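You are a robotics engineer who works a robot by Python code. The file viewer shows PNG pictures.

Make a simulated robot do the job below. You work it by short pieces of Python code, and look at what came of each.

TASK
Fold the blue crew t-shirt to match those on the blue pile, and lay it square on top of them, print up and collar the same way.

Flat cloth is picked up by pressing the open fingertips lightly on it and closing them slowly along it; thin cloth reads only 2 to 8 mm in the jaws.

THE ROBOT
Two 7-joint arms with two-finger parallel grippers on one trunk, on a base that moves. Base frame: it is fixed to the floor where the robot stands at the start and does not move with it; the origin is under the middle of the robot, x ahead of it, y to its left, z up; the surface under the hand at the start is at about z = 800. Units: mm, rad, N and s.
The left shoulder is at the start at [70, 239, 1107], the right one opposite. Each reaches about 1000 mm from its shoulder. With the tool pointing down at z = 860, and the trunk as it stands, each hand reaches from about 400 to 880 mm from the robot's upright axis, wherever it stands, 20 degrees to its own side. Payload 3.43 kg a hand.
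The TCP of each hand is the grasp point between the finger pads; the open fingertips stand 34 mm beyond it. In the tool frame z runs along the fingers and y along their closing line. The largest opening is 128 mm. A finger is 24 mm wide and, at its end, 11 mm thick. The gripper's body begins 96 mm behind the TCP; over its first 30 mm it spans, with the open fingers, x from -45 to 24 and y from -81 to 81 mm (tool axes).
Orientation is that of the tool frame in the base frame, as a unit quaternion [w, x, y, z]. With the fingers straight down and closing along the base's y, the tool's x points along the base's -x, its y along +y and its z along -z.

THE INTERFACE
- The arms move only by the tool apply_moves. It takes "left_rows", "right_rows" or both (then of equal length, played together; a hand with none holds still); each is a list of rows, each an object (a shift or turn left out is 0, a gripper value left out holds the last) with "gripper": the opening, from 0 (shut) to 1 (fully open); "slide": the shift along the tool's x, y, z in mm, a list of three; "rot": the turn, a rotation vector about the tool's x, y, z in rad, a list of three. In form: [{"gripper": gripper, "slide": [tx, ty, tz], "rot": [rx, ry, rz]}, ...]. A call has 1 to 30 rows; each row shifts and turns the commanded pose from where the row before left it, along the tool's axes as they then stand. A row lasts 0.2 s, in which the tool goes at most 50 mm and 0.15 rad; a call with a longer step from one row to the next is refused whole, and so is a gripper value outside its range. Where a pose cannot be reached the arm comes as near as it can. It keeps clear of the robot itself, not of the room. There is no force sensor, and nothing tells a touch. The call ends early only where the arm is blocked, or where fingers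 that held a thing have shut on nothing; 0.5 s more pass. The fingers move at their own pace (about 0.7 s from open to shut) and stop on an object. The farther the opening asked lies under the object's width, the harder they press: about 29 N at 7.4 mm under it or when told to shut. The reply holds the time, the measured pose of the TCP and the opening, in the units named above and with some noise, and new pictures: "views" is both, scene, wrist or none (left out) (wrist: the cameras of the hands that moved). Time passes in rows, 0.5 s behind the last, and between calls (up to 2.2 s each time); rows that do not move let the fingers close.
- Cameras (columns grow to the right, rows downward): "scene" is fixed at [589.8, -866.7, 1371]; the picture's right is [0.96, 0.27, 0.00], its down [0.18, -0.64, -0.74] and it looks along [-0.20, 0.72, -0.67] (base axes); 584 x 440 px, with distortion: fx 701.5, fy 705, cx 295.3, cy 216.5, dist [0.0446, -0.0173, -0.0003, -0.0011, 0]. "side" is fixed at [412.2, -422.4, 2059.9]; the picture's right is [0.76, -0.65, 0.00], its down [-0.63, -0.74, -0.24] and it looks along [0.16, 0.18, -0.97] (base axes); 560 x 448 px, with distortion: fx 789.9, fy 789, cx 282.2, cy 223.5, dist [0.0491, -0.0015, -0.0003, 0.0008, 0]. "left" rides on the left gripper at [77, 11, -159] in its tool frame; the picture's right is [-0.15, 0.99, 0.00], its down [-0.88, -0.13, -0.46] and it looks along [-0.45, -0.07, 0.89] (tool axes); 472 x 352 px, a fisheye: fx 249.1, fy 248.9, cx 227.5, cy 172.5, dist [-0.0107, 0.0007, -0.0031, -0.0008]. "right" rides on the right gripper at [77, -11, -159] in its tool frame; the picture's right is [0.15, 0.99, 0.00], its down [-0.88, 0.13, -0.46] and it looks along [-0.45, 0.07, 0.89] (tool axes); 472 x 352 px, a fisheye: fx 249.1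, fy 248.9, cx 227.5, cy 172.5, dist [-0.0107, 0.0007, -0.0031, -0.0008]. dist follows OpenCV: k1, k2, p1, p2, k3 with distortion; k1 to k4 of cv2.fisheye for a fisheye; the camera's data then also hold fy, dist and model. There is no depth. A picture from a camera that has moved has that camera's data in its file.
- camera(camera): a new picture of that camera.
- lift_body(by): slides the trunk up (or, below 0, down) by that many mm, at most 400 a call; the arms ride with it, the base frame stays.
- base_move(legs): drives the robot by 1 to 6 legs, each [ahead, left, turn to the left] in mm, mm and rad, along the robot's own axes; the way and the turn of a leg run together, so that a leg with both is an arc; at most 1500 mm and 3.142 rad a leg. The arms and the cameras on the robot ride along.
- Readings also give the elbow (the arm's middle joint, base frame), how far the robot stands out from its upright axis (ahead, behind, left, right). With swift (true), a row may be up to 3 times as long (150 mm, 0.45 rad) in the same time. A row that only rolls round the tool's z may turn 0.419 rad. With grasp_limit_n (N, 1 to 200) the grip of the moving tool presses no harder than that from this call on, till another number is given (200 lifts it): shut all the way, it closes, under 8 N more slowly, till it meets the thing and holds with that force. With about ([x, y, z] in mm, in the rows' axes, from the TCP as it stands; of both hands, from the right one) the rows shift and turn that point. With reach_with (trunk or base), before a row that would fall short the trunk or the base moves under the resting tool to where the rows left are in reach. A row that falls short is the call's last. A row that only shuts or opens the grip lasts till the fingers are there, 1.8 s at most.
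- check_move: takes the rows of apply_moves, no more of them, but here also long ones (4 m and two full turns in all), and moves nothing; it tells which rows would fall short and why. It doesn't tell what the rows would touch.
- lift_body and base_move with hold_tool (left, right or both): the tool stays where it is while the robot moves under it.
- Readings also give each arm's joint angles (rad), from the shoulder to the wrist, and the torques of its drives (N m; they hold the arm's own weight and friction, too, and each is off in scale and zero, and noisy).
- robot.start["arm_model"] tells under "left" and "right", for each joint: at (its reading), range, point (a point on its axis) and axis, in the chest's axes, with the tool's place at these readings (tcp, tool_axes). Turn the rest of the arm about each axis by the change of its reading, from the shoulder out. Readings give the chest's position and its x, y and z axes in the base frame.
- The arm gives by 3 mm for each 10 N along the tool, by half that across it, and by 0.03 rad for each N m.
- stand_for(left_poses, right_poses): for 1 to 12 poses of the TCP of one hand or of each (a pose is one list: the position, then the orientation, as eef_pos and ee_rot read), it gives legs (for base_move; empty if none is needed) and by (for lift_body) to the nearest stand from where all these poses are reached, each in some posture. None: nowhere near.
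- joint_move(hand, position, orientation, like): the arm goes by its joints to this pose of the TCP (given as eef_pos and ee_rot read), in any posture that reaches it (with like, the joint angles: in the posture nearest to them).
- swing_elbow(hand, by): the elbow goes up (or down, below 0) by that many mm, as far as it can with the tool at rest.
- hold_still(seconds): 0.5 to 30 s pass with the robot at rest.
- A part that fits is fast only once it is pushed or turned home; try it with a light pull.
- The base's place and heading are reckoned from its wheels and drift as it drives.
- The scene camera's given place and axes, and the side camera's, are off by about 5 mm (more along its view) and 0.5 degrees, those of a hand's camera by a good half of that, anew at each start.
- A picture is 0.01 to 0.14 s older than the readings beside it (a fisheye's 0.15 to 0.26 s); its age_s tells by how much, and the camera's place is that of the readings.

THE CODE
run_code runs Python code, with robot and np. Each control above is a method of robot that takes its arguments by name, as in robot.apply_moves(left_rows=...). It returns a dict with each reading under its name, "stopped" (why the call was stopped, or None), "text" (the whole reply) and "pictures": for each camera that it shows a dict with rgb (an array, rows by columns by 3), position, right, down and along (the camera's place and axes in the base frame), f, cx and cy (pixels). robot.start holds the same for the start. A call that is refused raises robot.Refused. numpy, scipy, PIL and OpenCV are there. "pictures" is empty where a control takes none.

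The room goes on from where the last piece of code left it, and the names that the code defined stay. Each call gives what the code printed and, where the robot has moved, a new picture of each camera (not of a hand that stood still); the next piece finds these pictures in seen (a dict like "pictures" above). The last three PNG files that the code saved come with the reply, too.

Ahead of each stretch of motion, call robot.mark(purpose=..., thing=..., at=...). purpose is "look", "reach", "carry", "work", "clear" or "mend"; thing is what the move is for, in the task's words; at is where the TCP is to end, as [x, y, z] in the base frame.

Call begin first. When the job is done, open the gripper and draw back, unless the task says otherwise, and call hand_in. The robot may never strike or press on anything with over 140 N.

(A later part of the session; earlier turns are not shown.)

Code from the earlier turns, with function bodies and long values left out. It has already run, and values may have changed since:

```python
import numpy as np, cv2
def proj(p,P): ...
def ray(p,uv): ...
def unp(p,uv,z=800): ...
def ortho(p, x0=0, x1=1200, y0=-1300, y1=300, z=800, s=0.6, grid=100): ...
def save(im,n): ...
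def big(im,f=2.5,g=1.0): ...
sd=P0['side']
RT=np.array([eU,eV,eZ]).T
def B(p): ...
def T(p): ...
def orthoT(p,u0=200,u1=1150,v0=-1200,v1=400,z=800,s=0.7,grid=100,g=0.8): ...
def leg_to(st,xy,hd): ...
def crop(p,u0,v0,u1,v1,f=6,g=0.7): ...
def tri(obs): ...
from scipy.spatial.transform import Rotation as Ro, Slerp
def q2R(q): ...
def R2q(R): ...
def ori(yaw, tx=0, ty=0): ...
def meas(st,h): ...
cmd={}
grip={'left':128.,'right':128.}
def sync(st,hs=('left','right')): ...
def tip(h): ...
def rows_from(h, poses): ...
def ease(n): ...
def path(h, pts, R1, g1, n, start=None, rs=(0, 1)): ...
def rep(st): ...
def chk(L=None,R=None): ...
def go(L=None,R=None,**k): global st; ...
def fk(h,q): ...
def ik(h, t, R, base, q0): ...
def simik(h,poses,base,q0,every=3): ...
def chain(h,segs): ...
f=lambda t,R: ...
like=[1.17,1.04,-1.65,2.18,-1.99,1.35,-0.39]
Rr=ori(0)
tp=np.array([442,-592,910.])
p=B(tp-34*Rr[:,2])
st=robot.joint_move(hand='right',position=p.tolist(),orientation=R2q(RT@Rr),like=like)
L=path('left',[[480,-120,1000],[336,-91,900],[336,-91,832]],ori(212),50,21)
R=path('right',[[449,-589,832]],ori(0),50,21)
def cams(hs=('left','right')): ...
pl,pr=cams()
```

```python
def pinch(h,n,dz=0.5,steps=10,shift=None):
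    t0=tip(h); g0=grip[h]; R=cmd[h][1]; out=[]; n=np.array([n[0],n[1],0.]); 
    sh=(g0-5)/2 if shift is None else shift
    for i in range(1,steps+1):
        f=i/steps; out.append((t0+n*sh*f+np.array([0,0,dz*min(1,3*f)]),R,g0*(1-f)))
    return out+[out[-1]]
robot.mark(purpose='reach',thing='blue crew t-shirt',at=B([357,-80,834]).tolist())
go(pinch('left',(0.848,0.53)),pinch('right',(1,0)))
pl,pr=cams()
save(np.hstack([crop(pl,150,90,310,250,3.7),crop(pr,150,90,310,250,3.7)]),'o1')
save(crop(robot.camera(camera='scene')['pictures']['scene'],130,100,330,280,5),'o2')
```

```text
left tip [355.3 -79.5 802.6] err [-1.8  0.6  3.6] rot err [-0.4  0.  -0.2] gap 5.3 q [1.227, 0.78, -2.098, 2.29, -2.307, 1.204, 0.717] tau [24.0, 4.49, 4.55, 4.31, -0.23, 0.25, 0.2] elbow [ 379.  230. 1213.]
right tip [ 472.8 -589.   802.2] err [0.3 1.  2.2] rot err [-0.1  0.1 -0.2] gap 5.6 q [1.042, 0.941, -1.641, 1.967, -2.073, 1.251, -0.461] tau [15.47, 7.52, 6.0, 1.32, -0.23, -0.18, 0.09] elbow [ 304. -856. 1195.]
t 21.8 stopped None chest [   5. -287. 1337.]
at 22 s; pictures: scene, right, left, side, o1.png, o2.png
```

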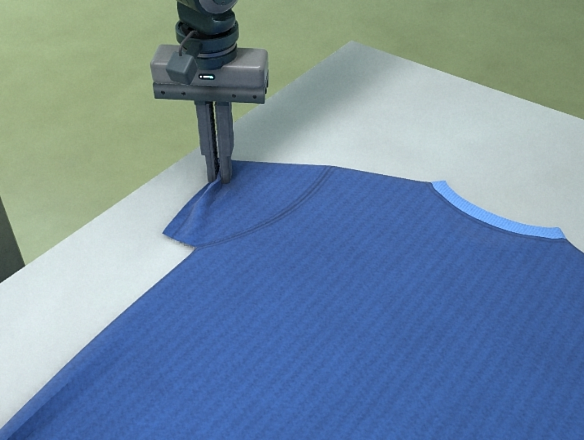

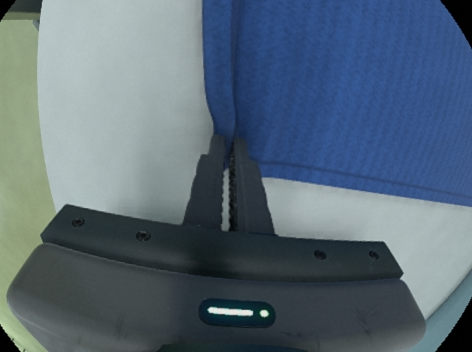

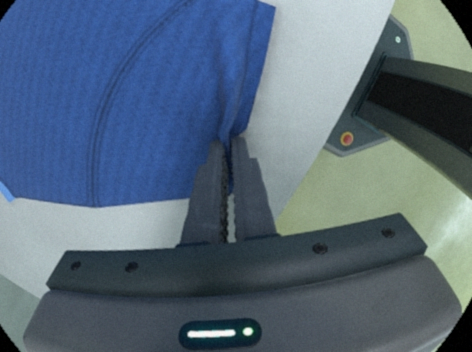

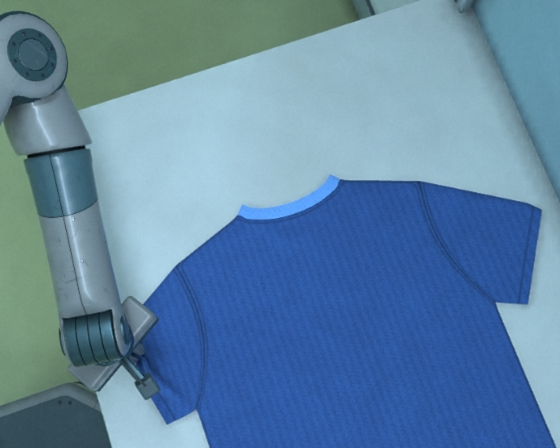

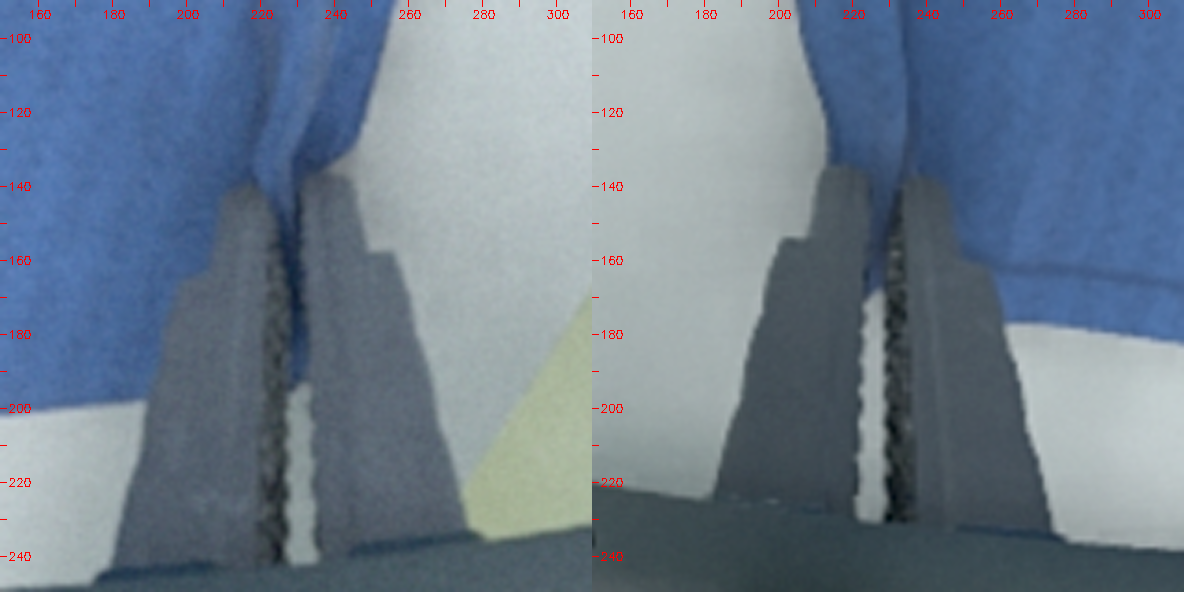

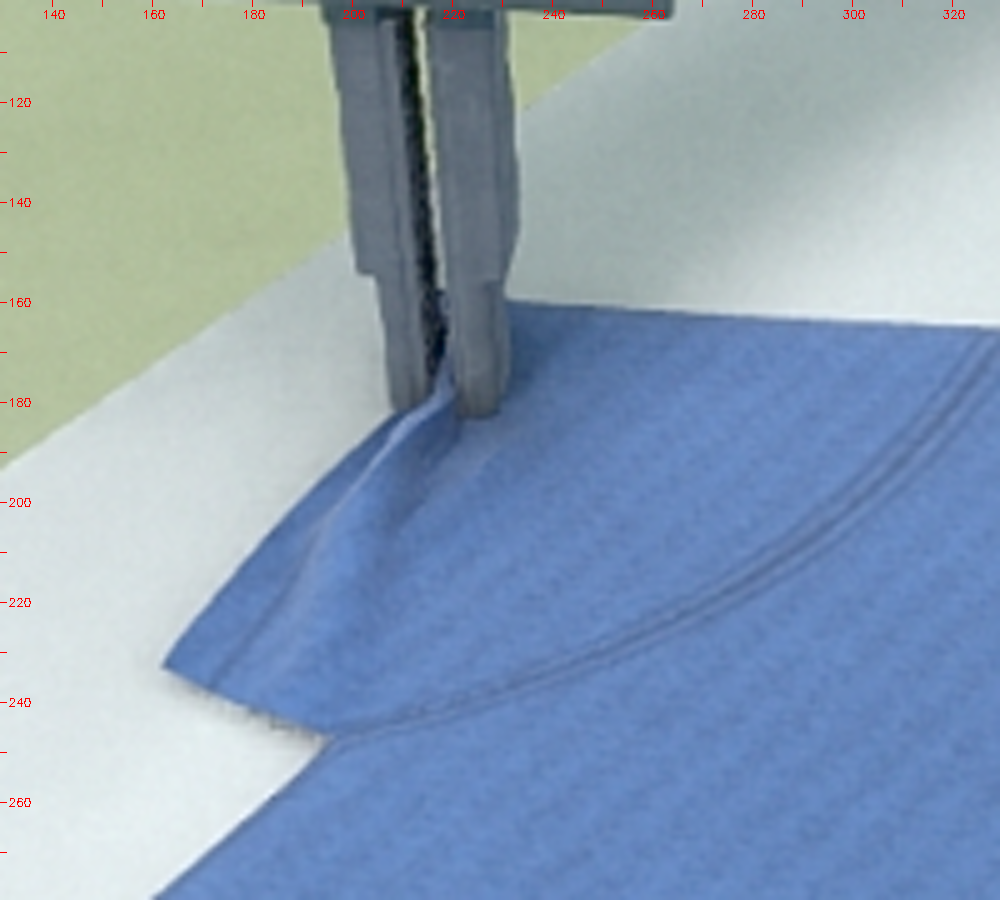

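```python
def blue(p):
    im=cv2.GaussianBlur(p['rgb'].astype(np.float32),(0,0),0.6); return (im[...,2]-im[...,0])/(im[...,2]+im[...,0]+1)
sd2=robot.camera(camera='side')['pictures']['side']
a=orthoT(sd,u0=250,u1=1100,v0=-450,v1=200,s=1,z=802,grid=50); b=orthoT(sd2,u0=250,u1=1100,v0=-450,v1=200,s=1,z=802,grid=50)
save(np.dstack([a[...,0],b[...,0],b[...,0]]),'o1')
def arc(h,end,R1,n,k=0.9,pw=1.25,rs=(0.1,0.9),H=None):
    t0=tip(h).copy(); end=np.array(end,float); r=np.linalg.norm((end-t0)[:2])/2; H=H or k*r
    sl=Slerp([0,1],Ro.from_matrix([cmd[h][1],R1])); out=[]
    for e in ease(n):
        ph=np.pi*e; f=(1-np.cos(ph))/2; p=t0+(end-t0)*f; p[2]+=H*max(np.sin(ph),0)**pw
        out.append((p,sl(float(np.clip((e-rs[0])/(rs[1]-rs[0]),0,1))).as_matrix(),0))
    return out
L=arc('left',[699,-80,817],ori(148,-22),24); R=arc('right',[588,-590,818],ori(0,40),24,k=0.95)
chk(L,R)
```

```text
left_rows max step 30.7 0.081
right_rows max step 11.8 0.048
every row is in reach
at 22 s; pictures: scene, side, o1.png
```

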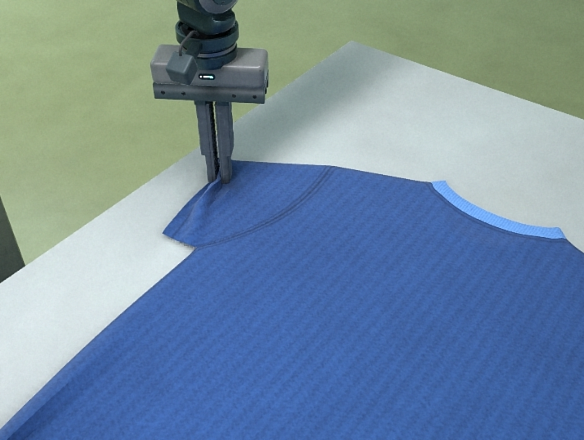

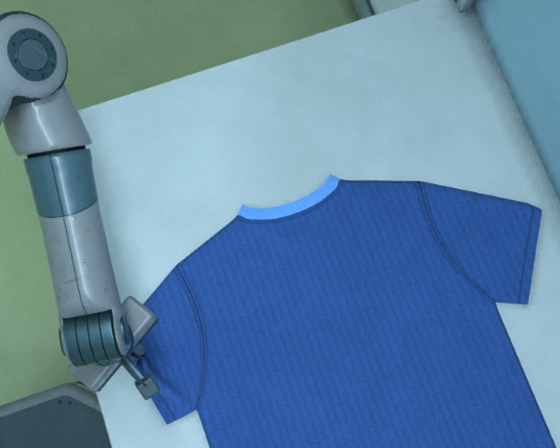

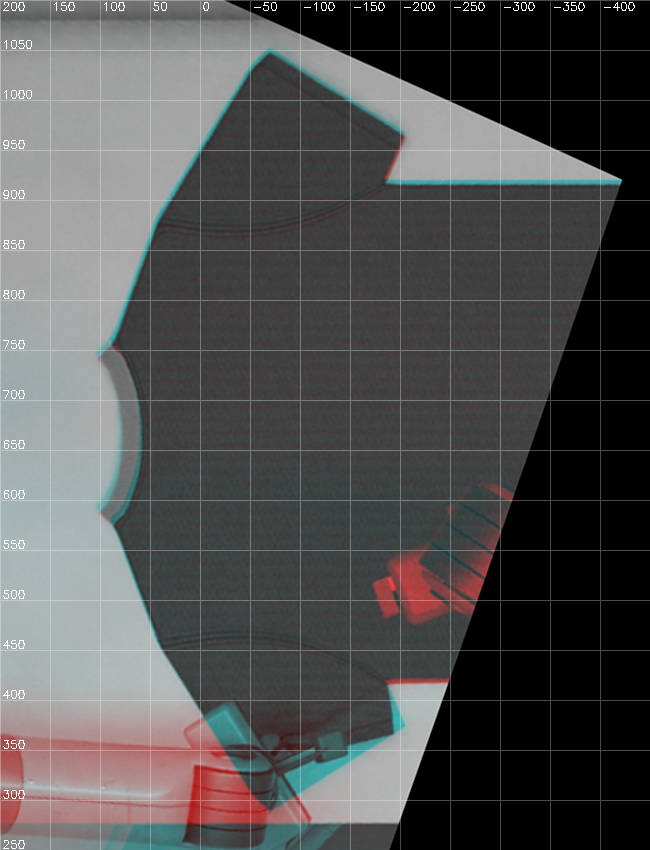

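```python
L=arc('left',[697,-80,817],ori(148,-22),24); R=arc('right',[581,-590,818],ori(0,40),24,k=0.95)
robot.mark(purpose='work',thing='blue crew t-shirt',at=B(L[-1][0]-34*L[-1][1][:,2]).tolist())
go(L,R)
def look(u0=250,u1=1100,v0=-700,v1=200,z=805,s=1.0):
    global sdn,scn
    sdn=robot.camera(camera='side')['pictures']['side']; scn=robot.camera(camera='scene')['pictures']['scene']
    save(big(scn['rgb'],2,0.7),'o2')
    save(orthoT(sdn,u0=u0,u1=u1,v0=-450,v1=v1,s=1.2,z=z,grid=50,g=0.65),'o1')
look()
pl,pr=cams(); save(np.hstack([big(pl['rgb'],1.6,0.7),big(pr['rgb'],1.6,0.7)]),'o3')
```

```text
left tip [696.4 -78.  818.8] err [-0.6  2.   1.8] rot err [ 0.1 -0.3  0. ] gap 4.5 q [1.304, 0.136, -1.941, 0.574, -1.415, 1.504, -1.66] tau [45.18, -0.93, 4.98, -1.41, -0.05, 0.53, 0.31] elbow [ 485.  -26. 1212.]
right tip [ 581.4 -590.   817.9] err [ 0.4  0.  -0.1] rot err [ 0.2  0.  -0.2] gap 5.3 q [1.162, 0.344, -1.623, 0.613, -1.454, 1.815, -1.304] tau [26.15, 3.22, 3.91, -1.08, 0.22, 0.79, 0.08] elbow [ 447. -645. 1170.]
t 27.9 stopped None chest [   9. -287. 1336.]
at 28 s; pictures: scene, right, left, side, o2.png, o1.png, o3.png
```

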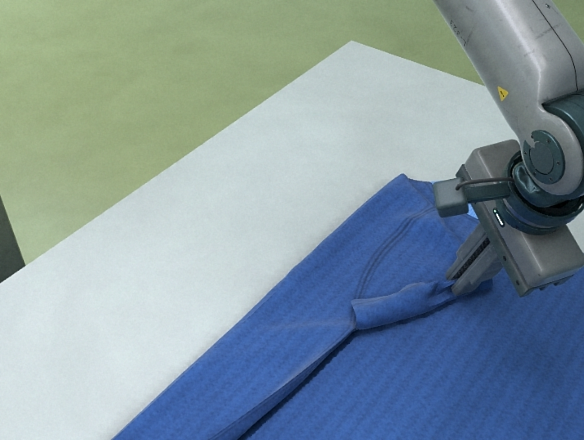

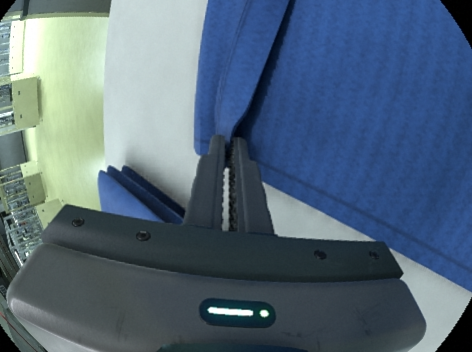

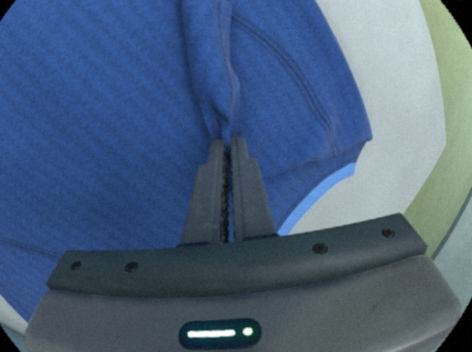

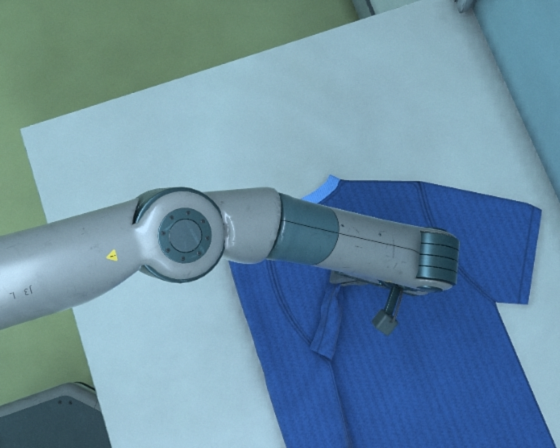

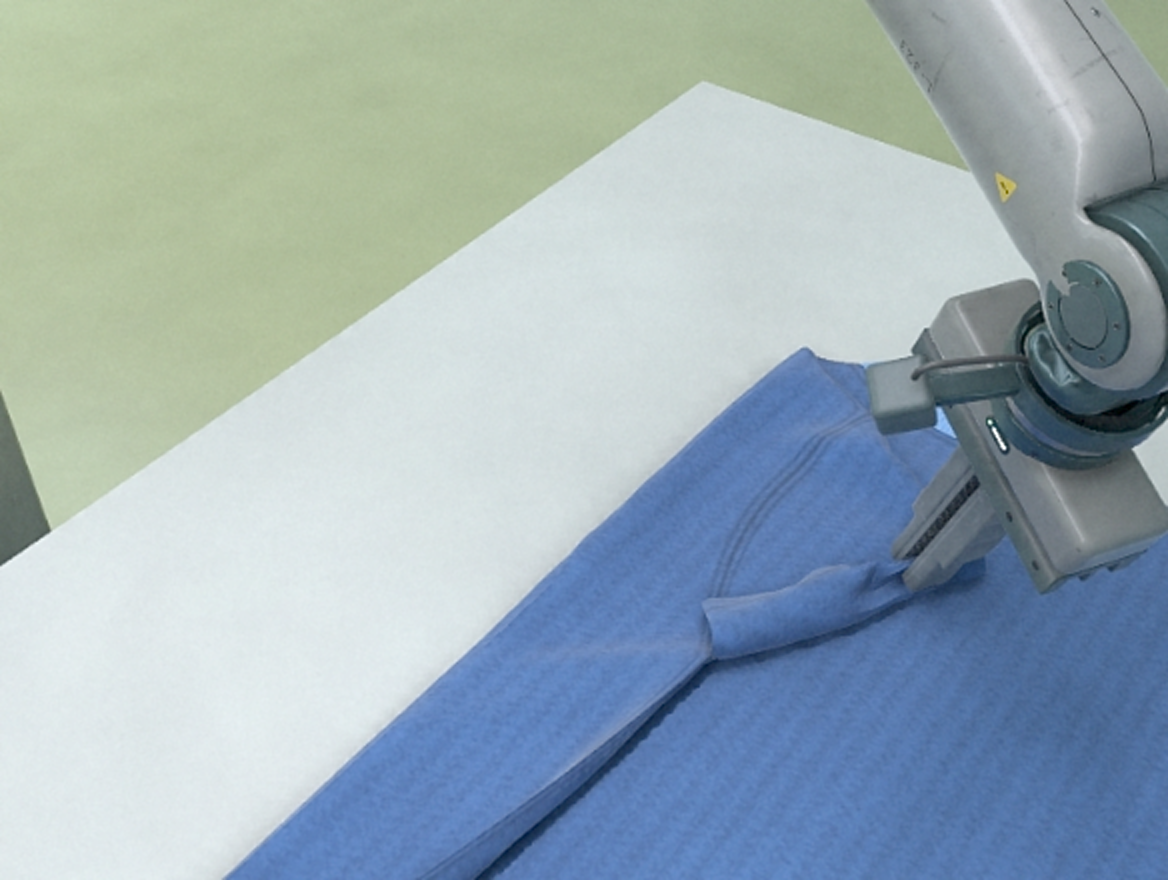

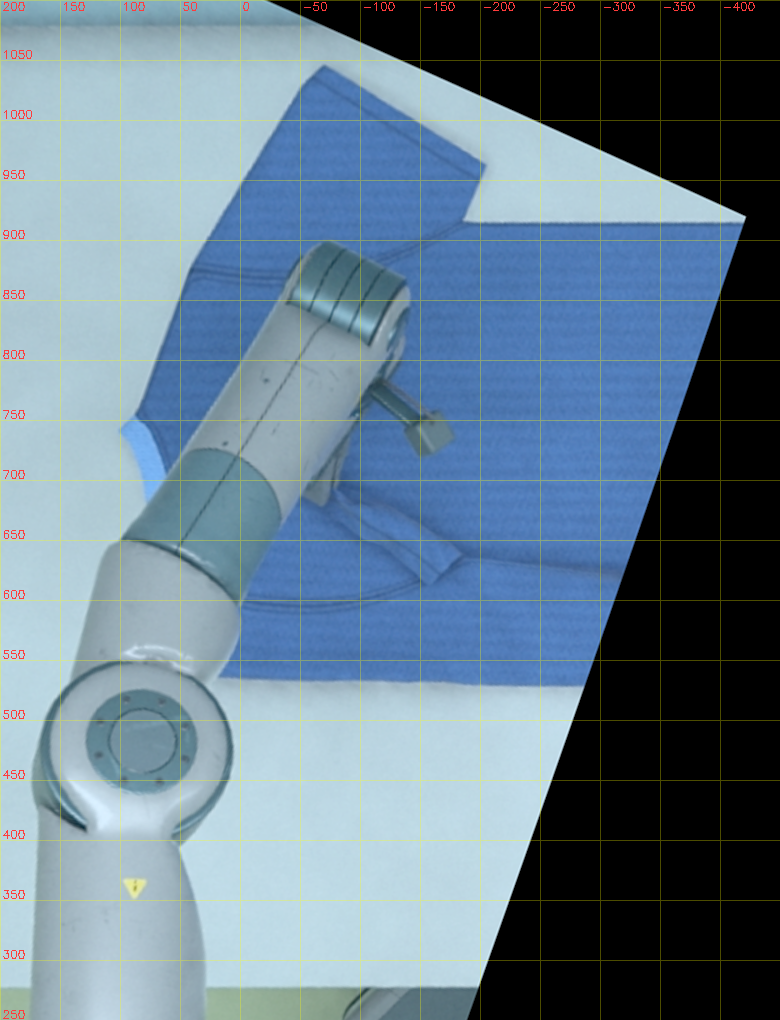

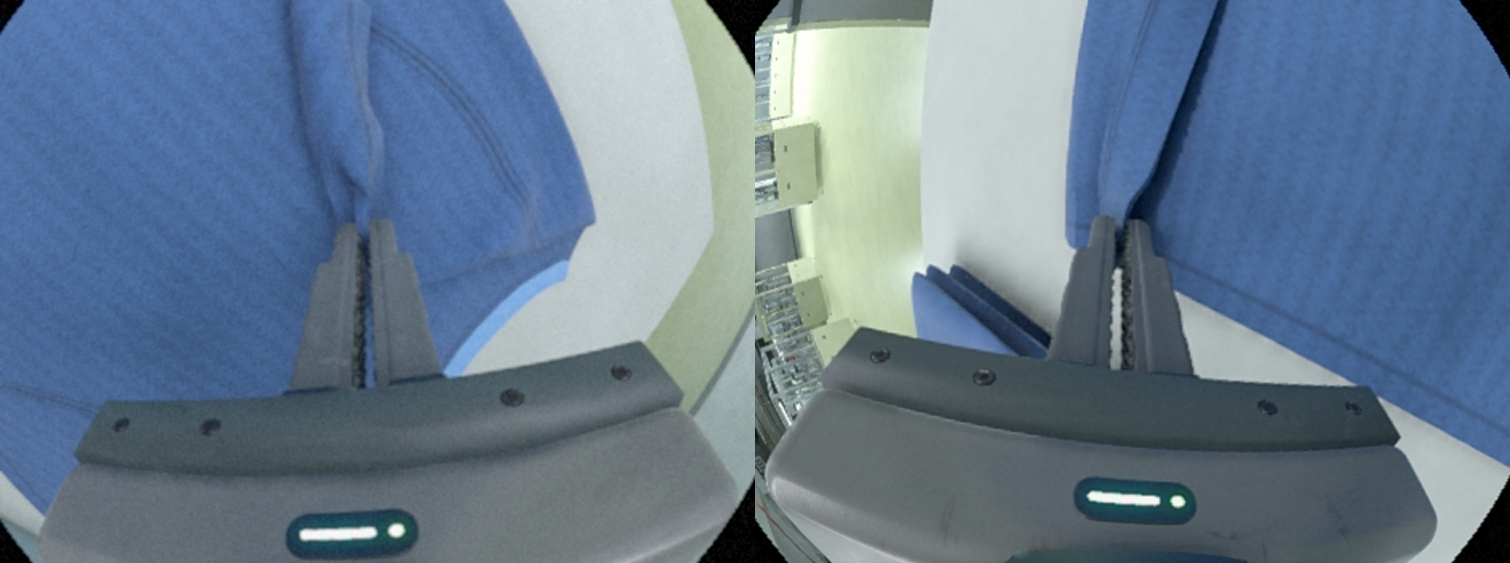

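```python
save(np.hstack([orthoT(pl,u0=450,u1=850,v0=-200,v1=150,s=1.7,z=805,grid=50),orthoT(pr,u0=450,u1=850,v0=-700,v1=-350,s=1.7,z=805,grid=50)]),'o1')
save(orthoT(scn,u0=450,u1=850,v0=-500,v1=150,s=1.7,z=805,grid=50),'o2')
```

```text
at 28 s; pictures: o1.png, o2.png
```

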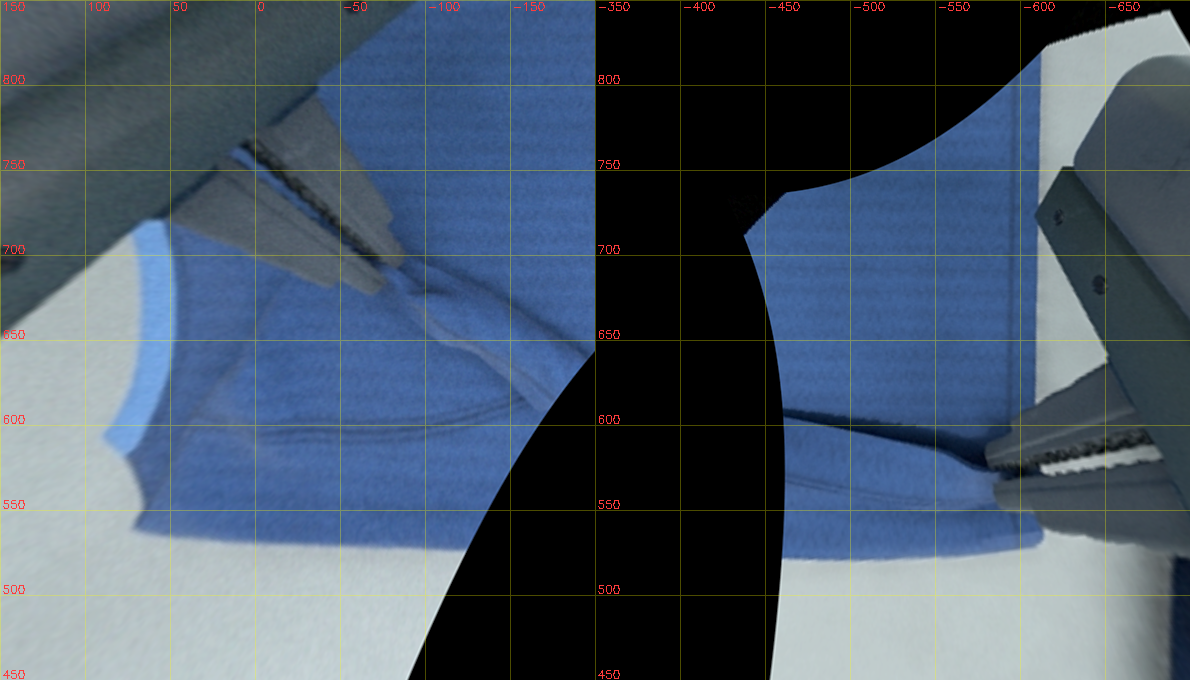

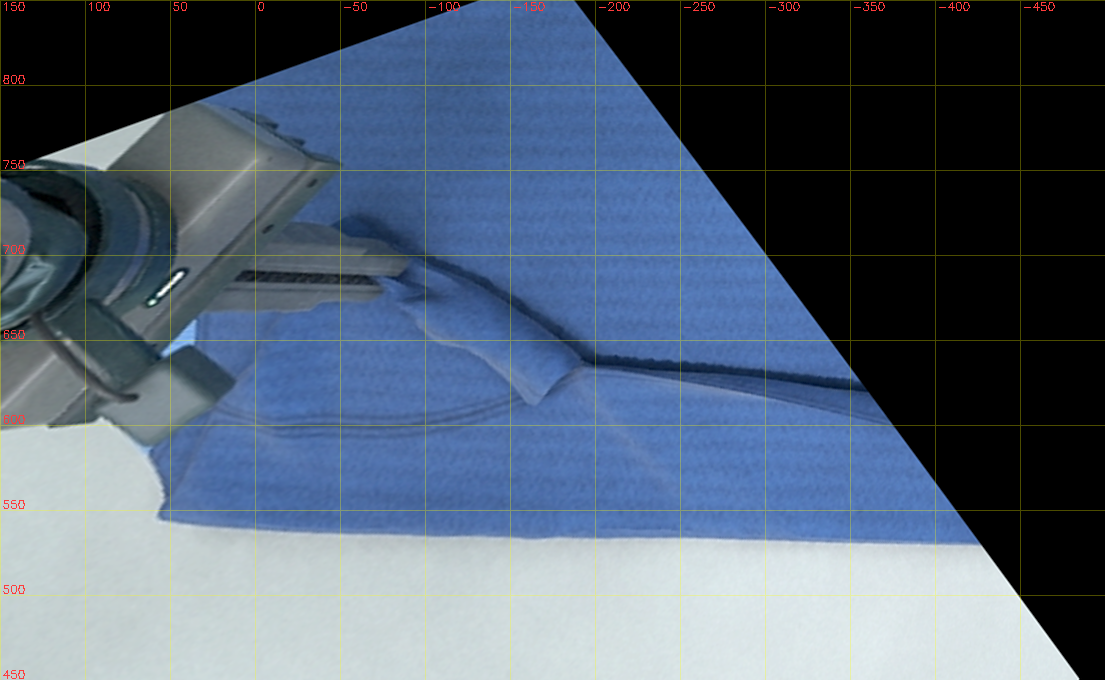

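```python
nL=np.array([0.848,-0.53,0])
L=path('left',[tip('left')+nL*22+[0,0,-1]],ori(148,-10),48,6); R=path('right',[tip('right')+[22,0,0]],ori(0,18),48,6)
robot.mark(purpose='clear',thing='blue crew t-shirt',at=B(L[-1][0]-34*L[-1][1][:,2]).tolist())
go(L,R)
look(); pl,pr=cams(); save(np.hstack([big(pl['rgb'],1.6,0.7),big(pr['rgb'],1.6,0.7)]),'o3')
```

```text
left tip [714.5 -89.4 818.3] err [-1.2  2.3  2.3] rot err [0.  0.1 0. ] gap 47.6 q [1.347, 0.284, -1.915, 0.881, -1.47, 1.29, -1.506] tau [43.6, -0.83, 6.58, -0.29, 0.01, 0.21, 0.51] elbow [ 484.   38. 1232.]
right tip [ 603.2 -590.2  818.6] err [ 0.2 -0.2  0.6] rot err [ 0.1 -0.   0.2] gap 47.9 q [1.189, 0.613, -1.597, 1.216, -1.607, 1.489, -0.981] tau [24.64, 5.02, 6.98, 0.18, 0.26, 0.38, 0.07] elbow [ 408. -750. 1197.]
t 30.4 stopped None chest [   9. -287. 1336.]
at 30 s; pictures: scene, right, left, side, o2.png, o1.png, o3.png
```

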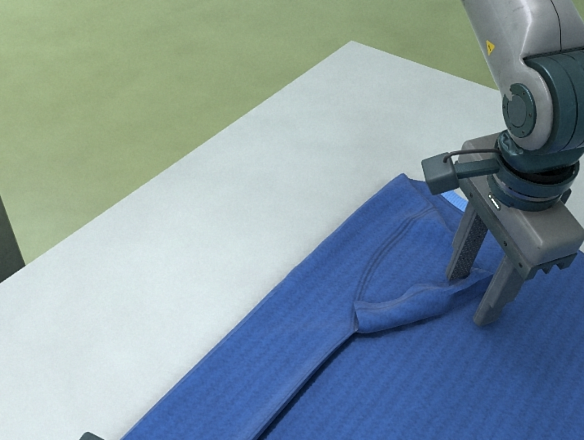

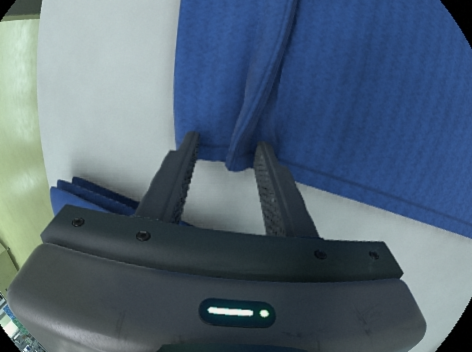

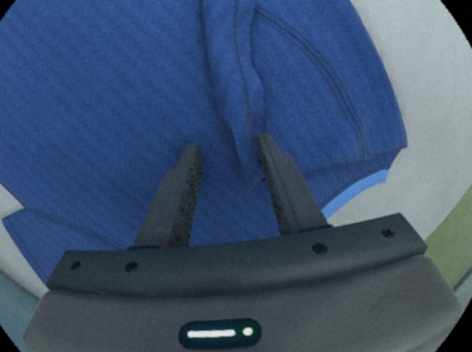

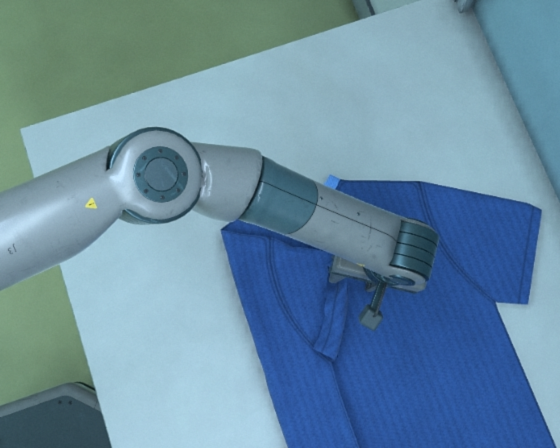

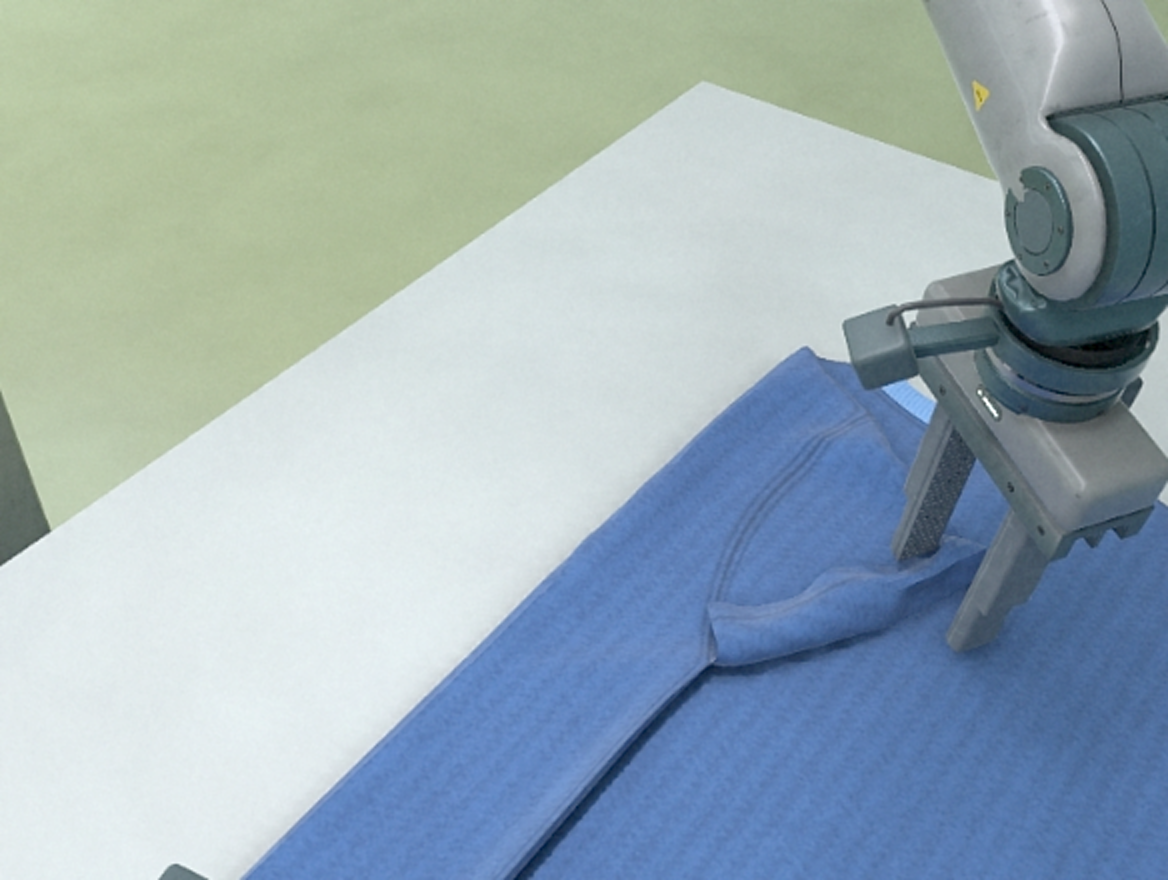

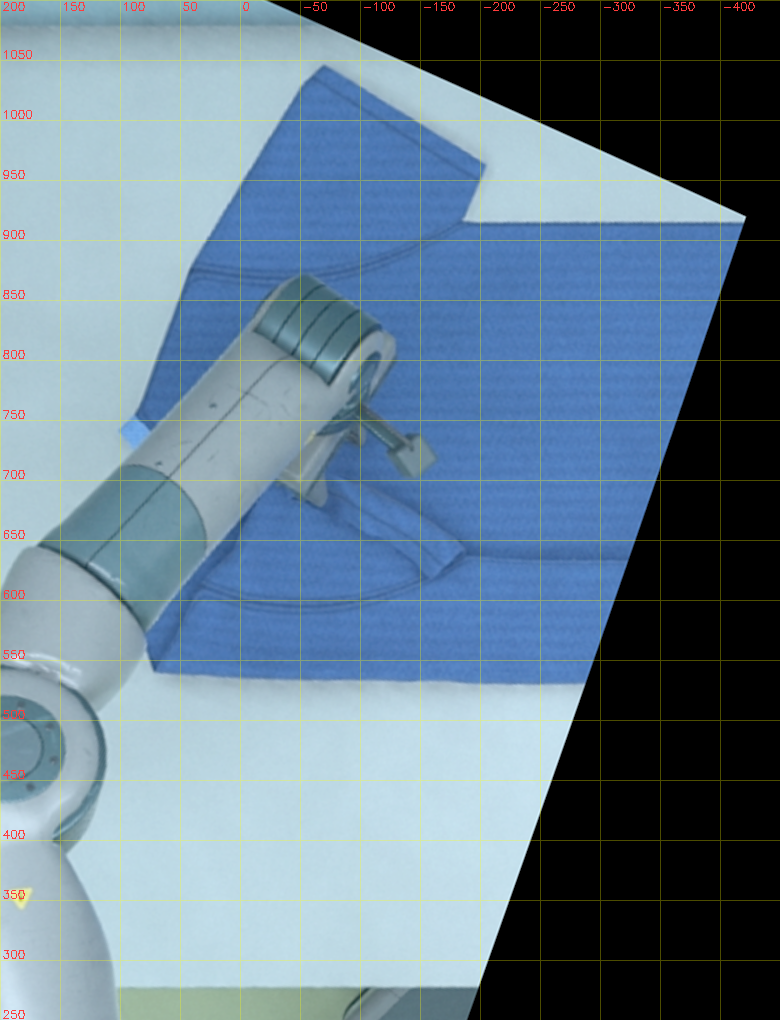

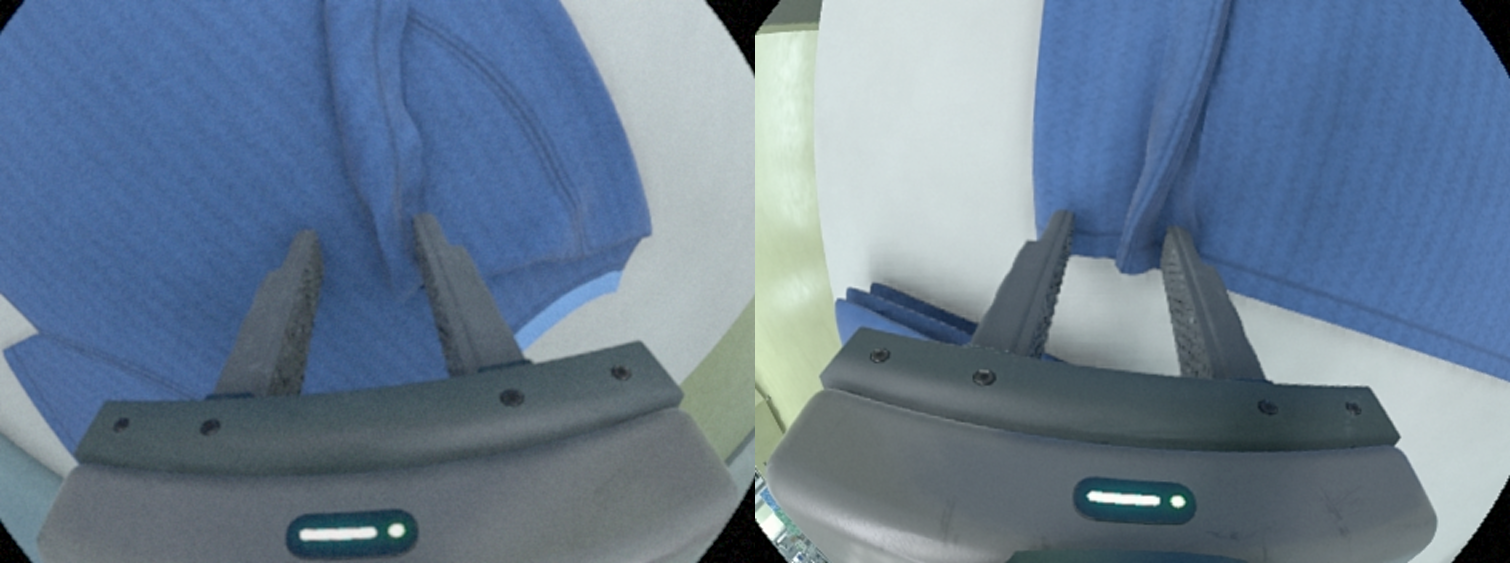

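```python
tL=tip('left').copy(); tL[2]=808; eL=np.array([-0.53,-0.848,0])
L=path('left',[tL+nL*5,tL+nL*55,tL+nL*50+eL*20,tL+nL*45+eL*95],ori(148,0),40,12,rs=(0,0.3))
tR=tip('right').copy(); tR[2]=810
R=path('right',[tR+[5,0,0],tR+[40,0,0],tR+[70,5,-1]],ori(0,0),40,12,rs=(0,0.4))
robot.mark(purpose='work',thing='blue crew t-shirt',at=B(L[-1][0]-34*L[-1][1][:,2]).tolist())
go(L,R)
look(); pl,pr=cams(); save(np.hstack([big(pl['rgb'],1.6,0.7),big(pr['rgb'],1.6,0.7)]),'o3')
```

```text
left tip [ 701.9 -194.7  810.4] err [-1.6  1.4  2.4] rot err [ 0.2 -0.1 -0.1] gap 41.7 q [1.363, 0.246, -1.953, 1.108, -1.574, 1.094, -1.213] tau [42.56, -0.08, 8.86, 0.5, 0.1, -0.02, 0.27] elbow [ 487.   22. 1238.]
right tip [ 673.  -585.1  808.8] err [-0.  -0.1 -0.2] rot err [ 0.1  0.2 -0.2] gap 39.8 q [1.183, 0.635, -1.597, 1.285, -1.808, 1.239, -0.888] tau [23.69, 4.44, 7.18, 0.2, -0.06, -0.13, 0.12] elbow [ 403. -759. 1199.]
t 34.1 stopped None chest [   9. -287. 1337.]
at 34 s; pictures: scene, right, left, side, o2.png, o1.png, o3.png
```

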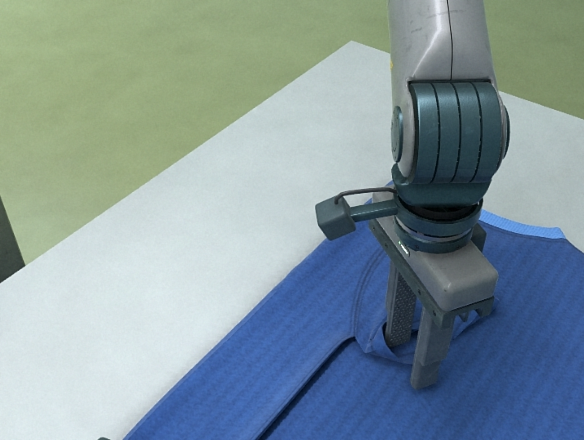

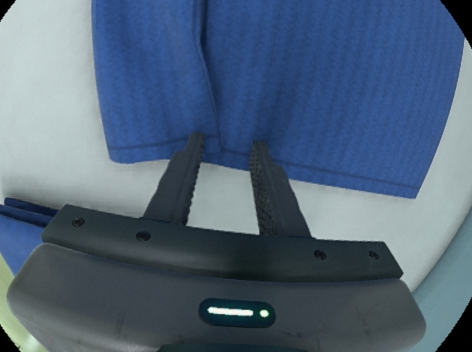

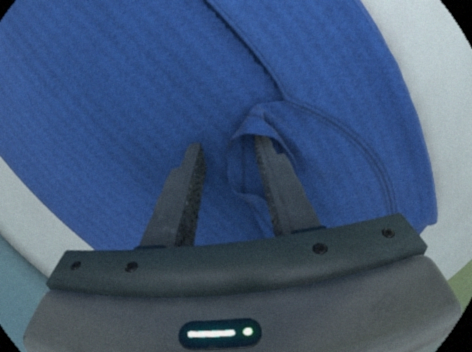

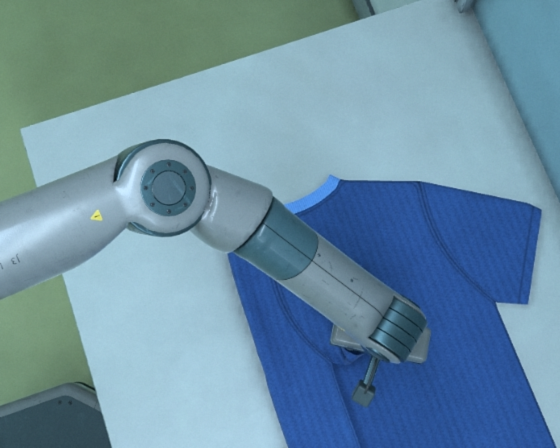

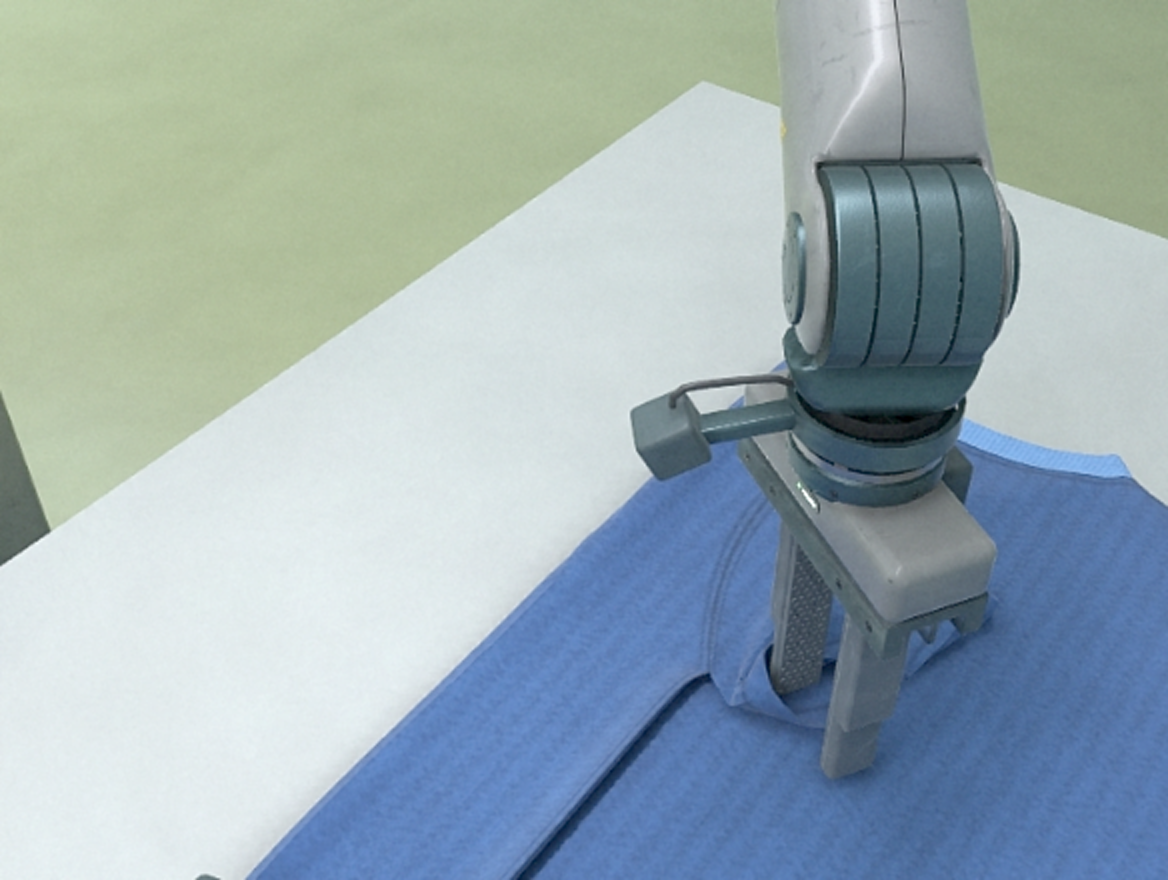

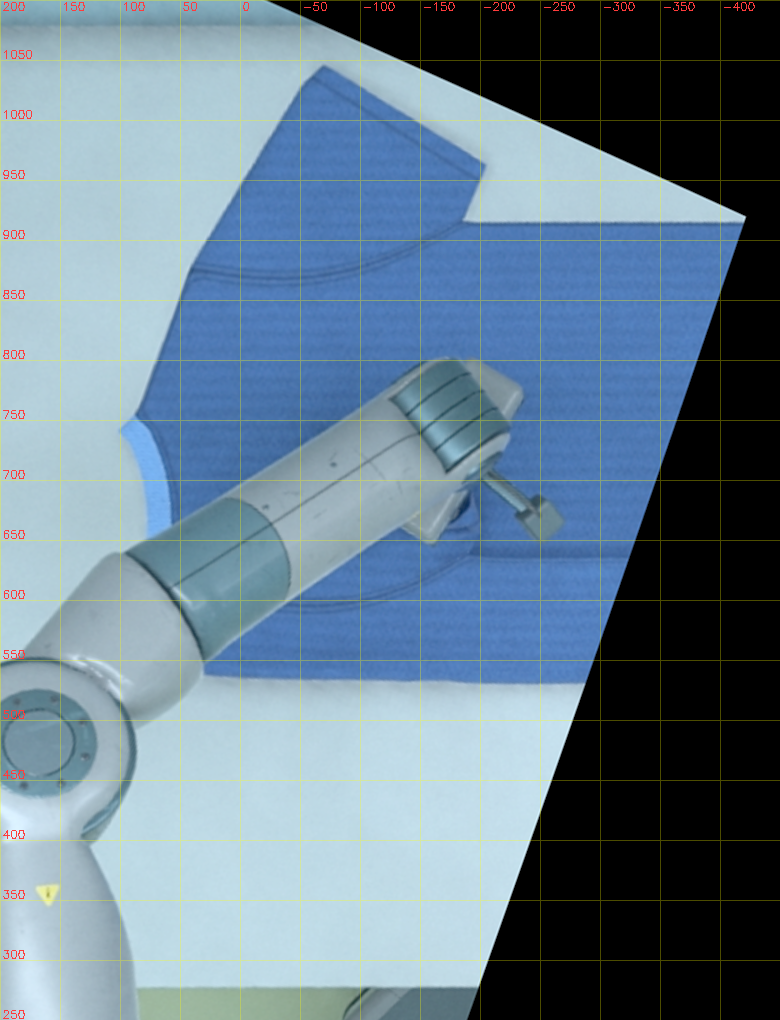

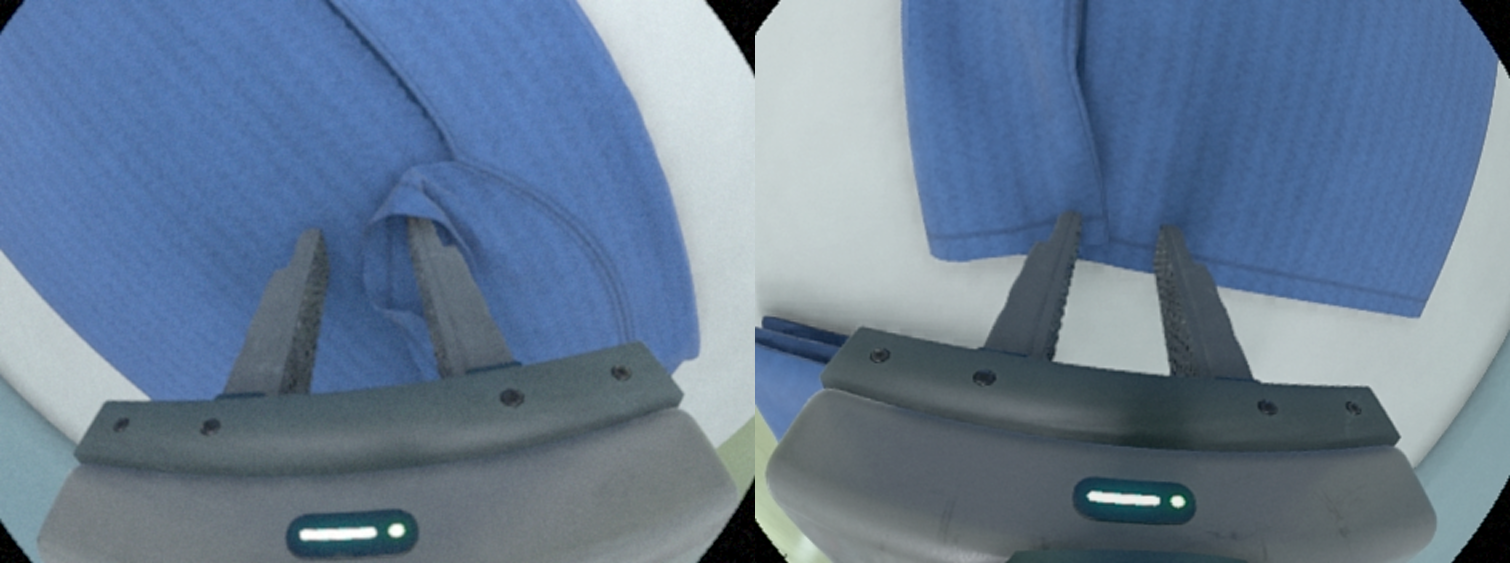

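```python
save(np.hstack([orthoT(pl,u0=480,u1=850,v0=-380,v1=-30,s=1.7,z=805,grid=50),orthoT(pr,u0=480,u1=850,v0=-700,v1=-350,s=1.7,z=805,grid=50)]),'o1')
save(crop(scn,320,270,520,420,5),'o2'); save(crop(pl,180,60,340,260,5),'o3')
```

```text
at 34 s; pictures: o1.png, o2.png, o3.png
```

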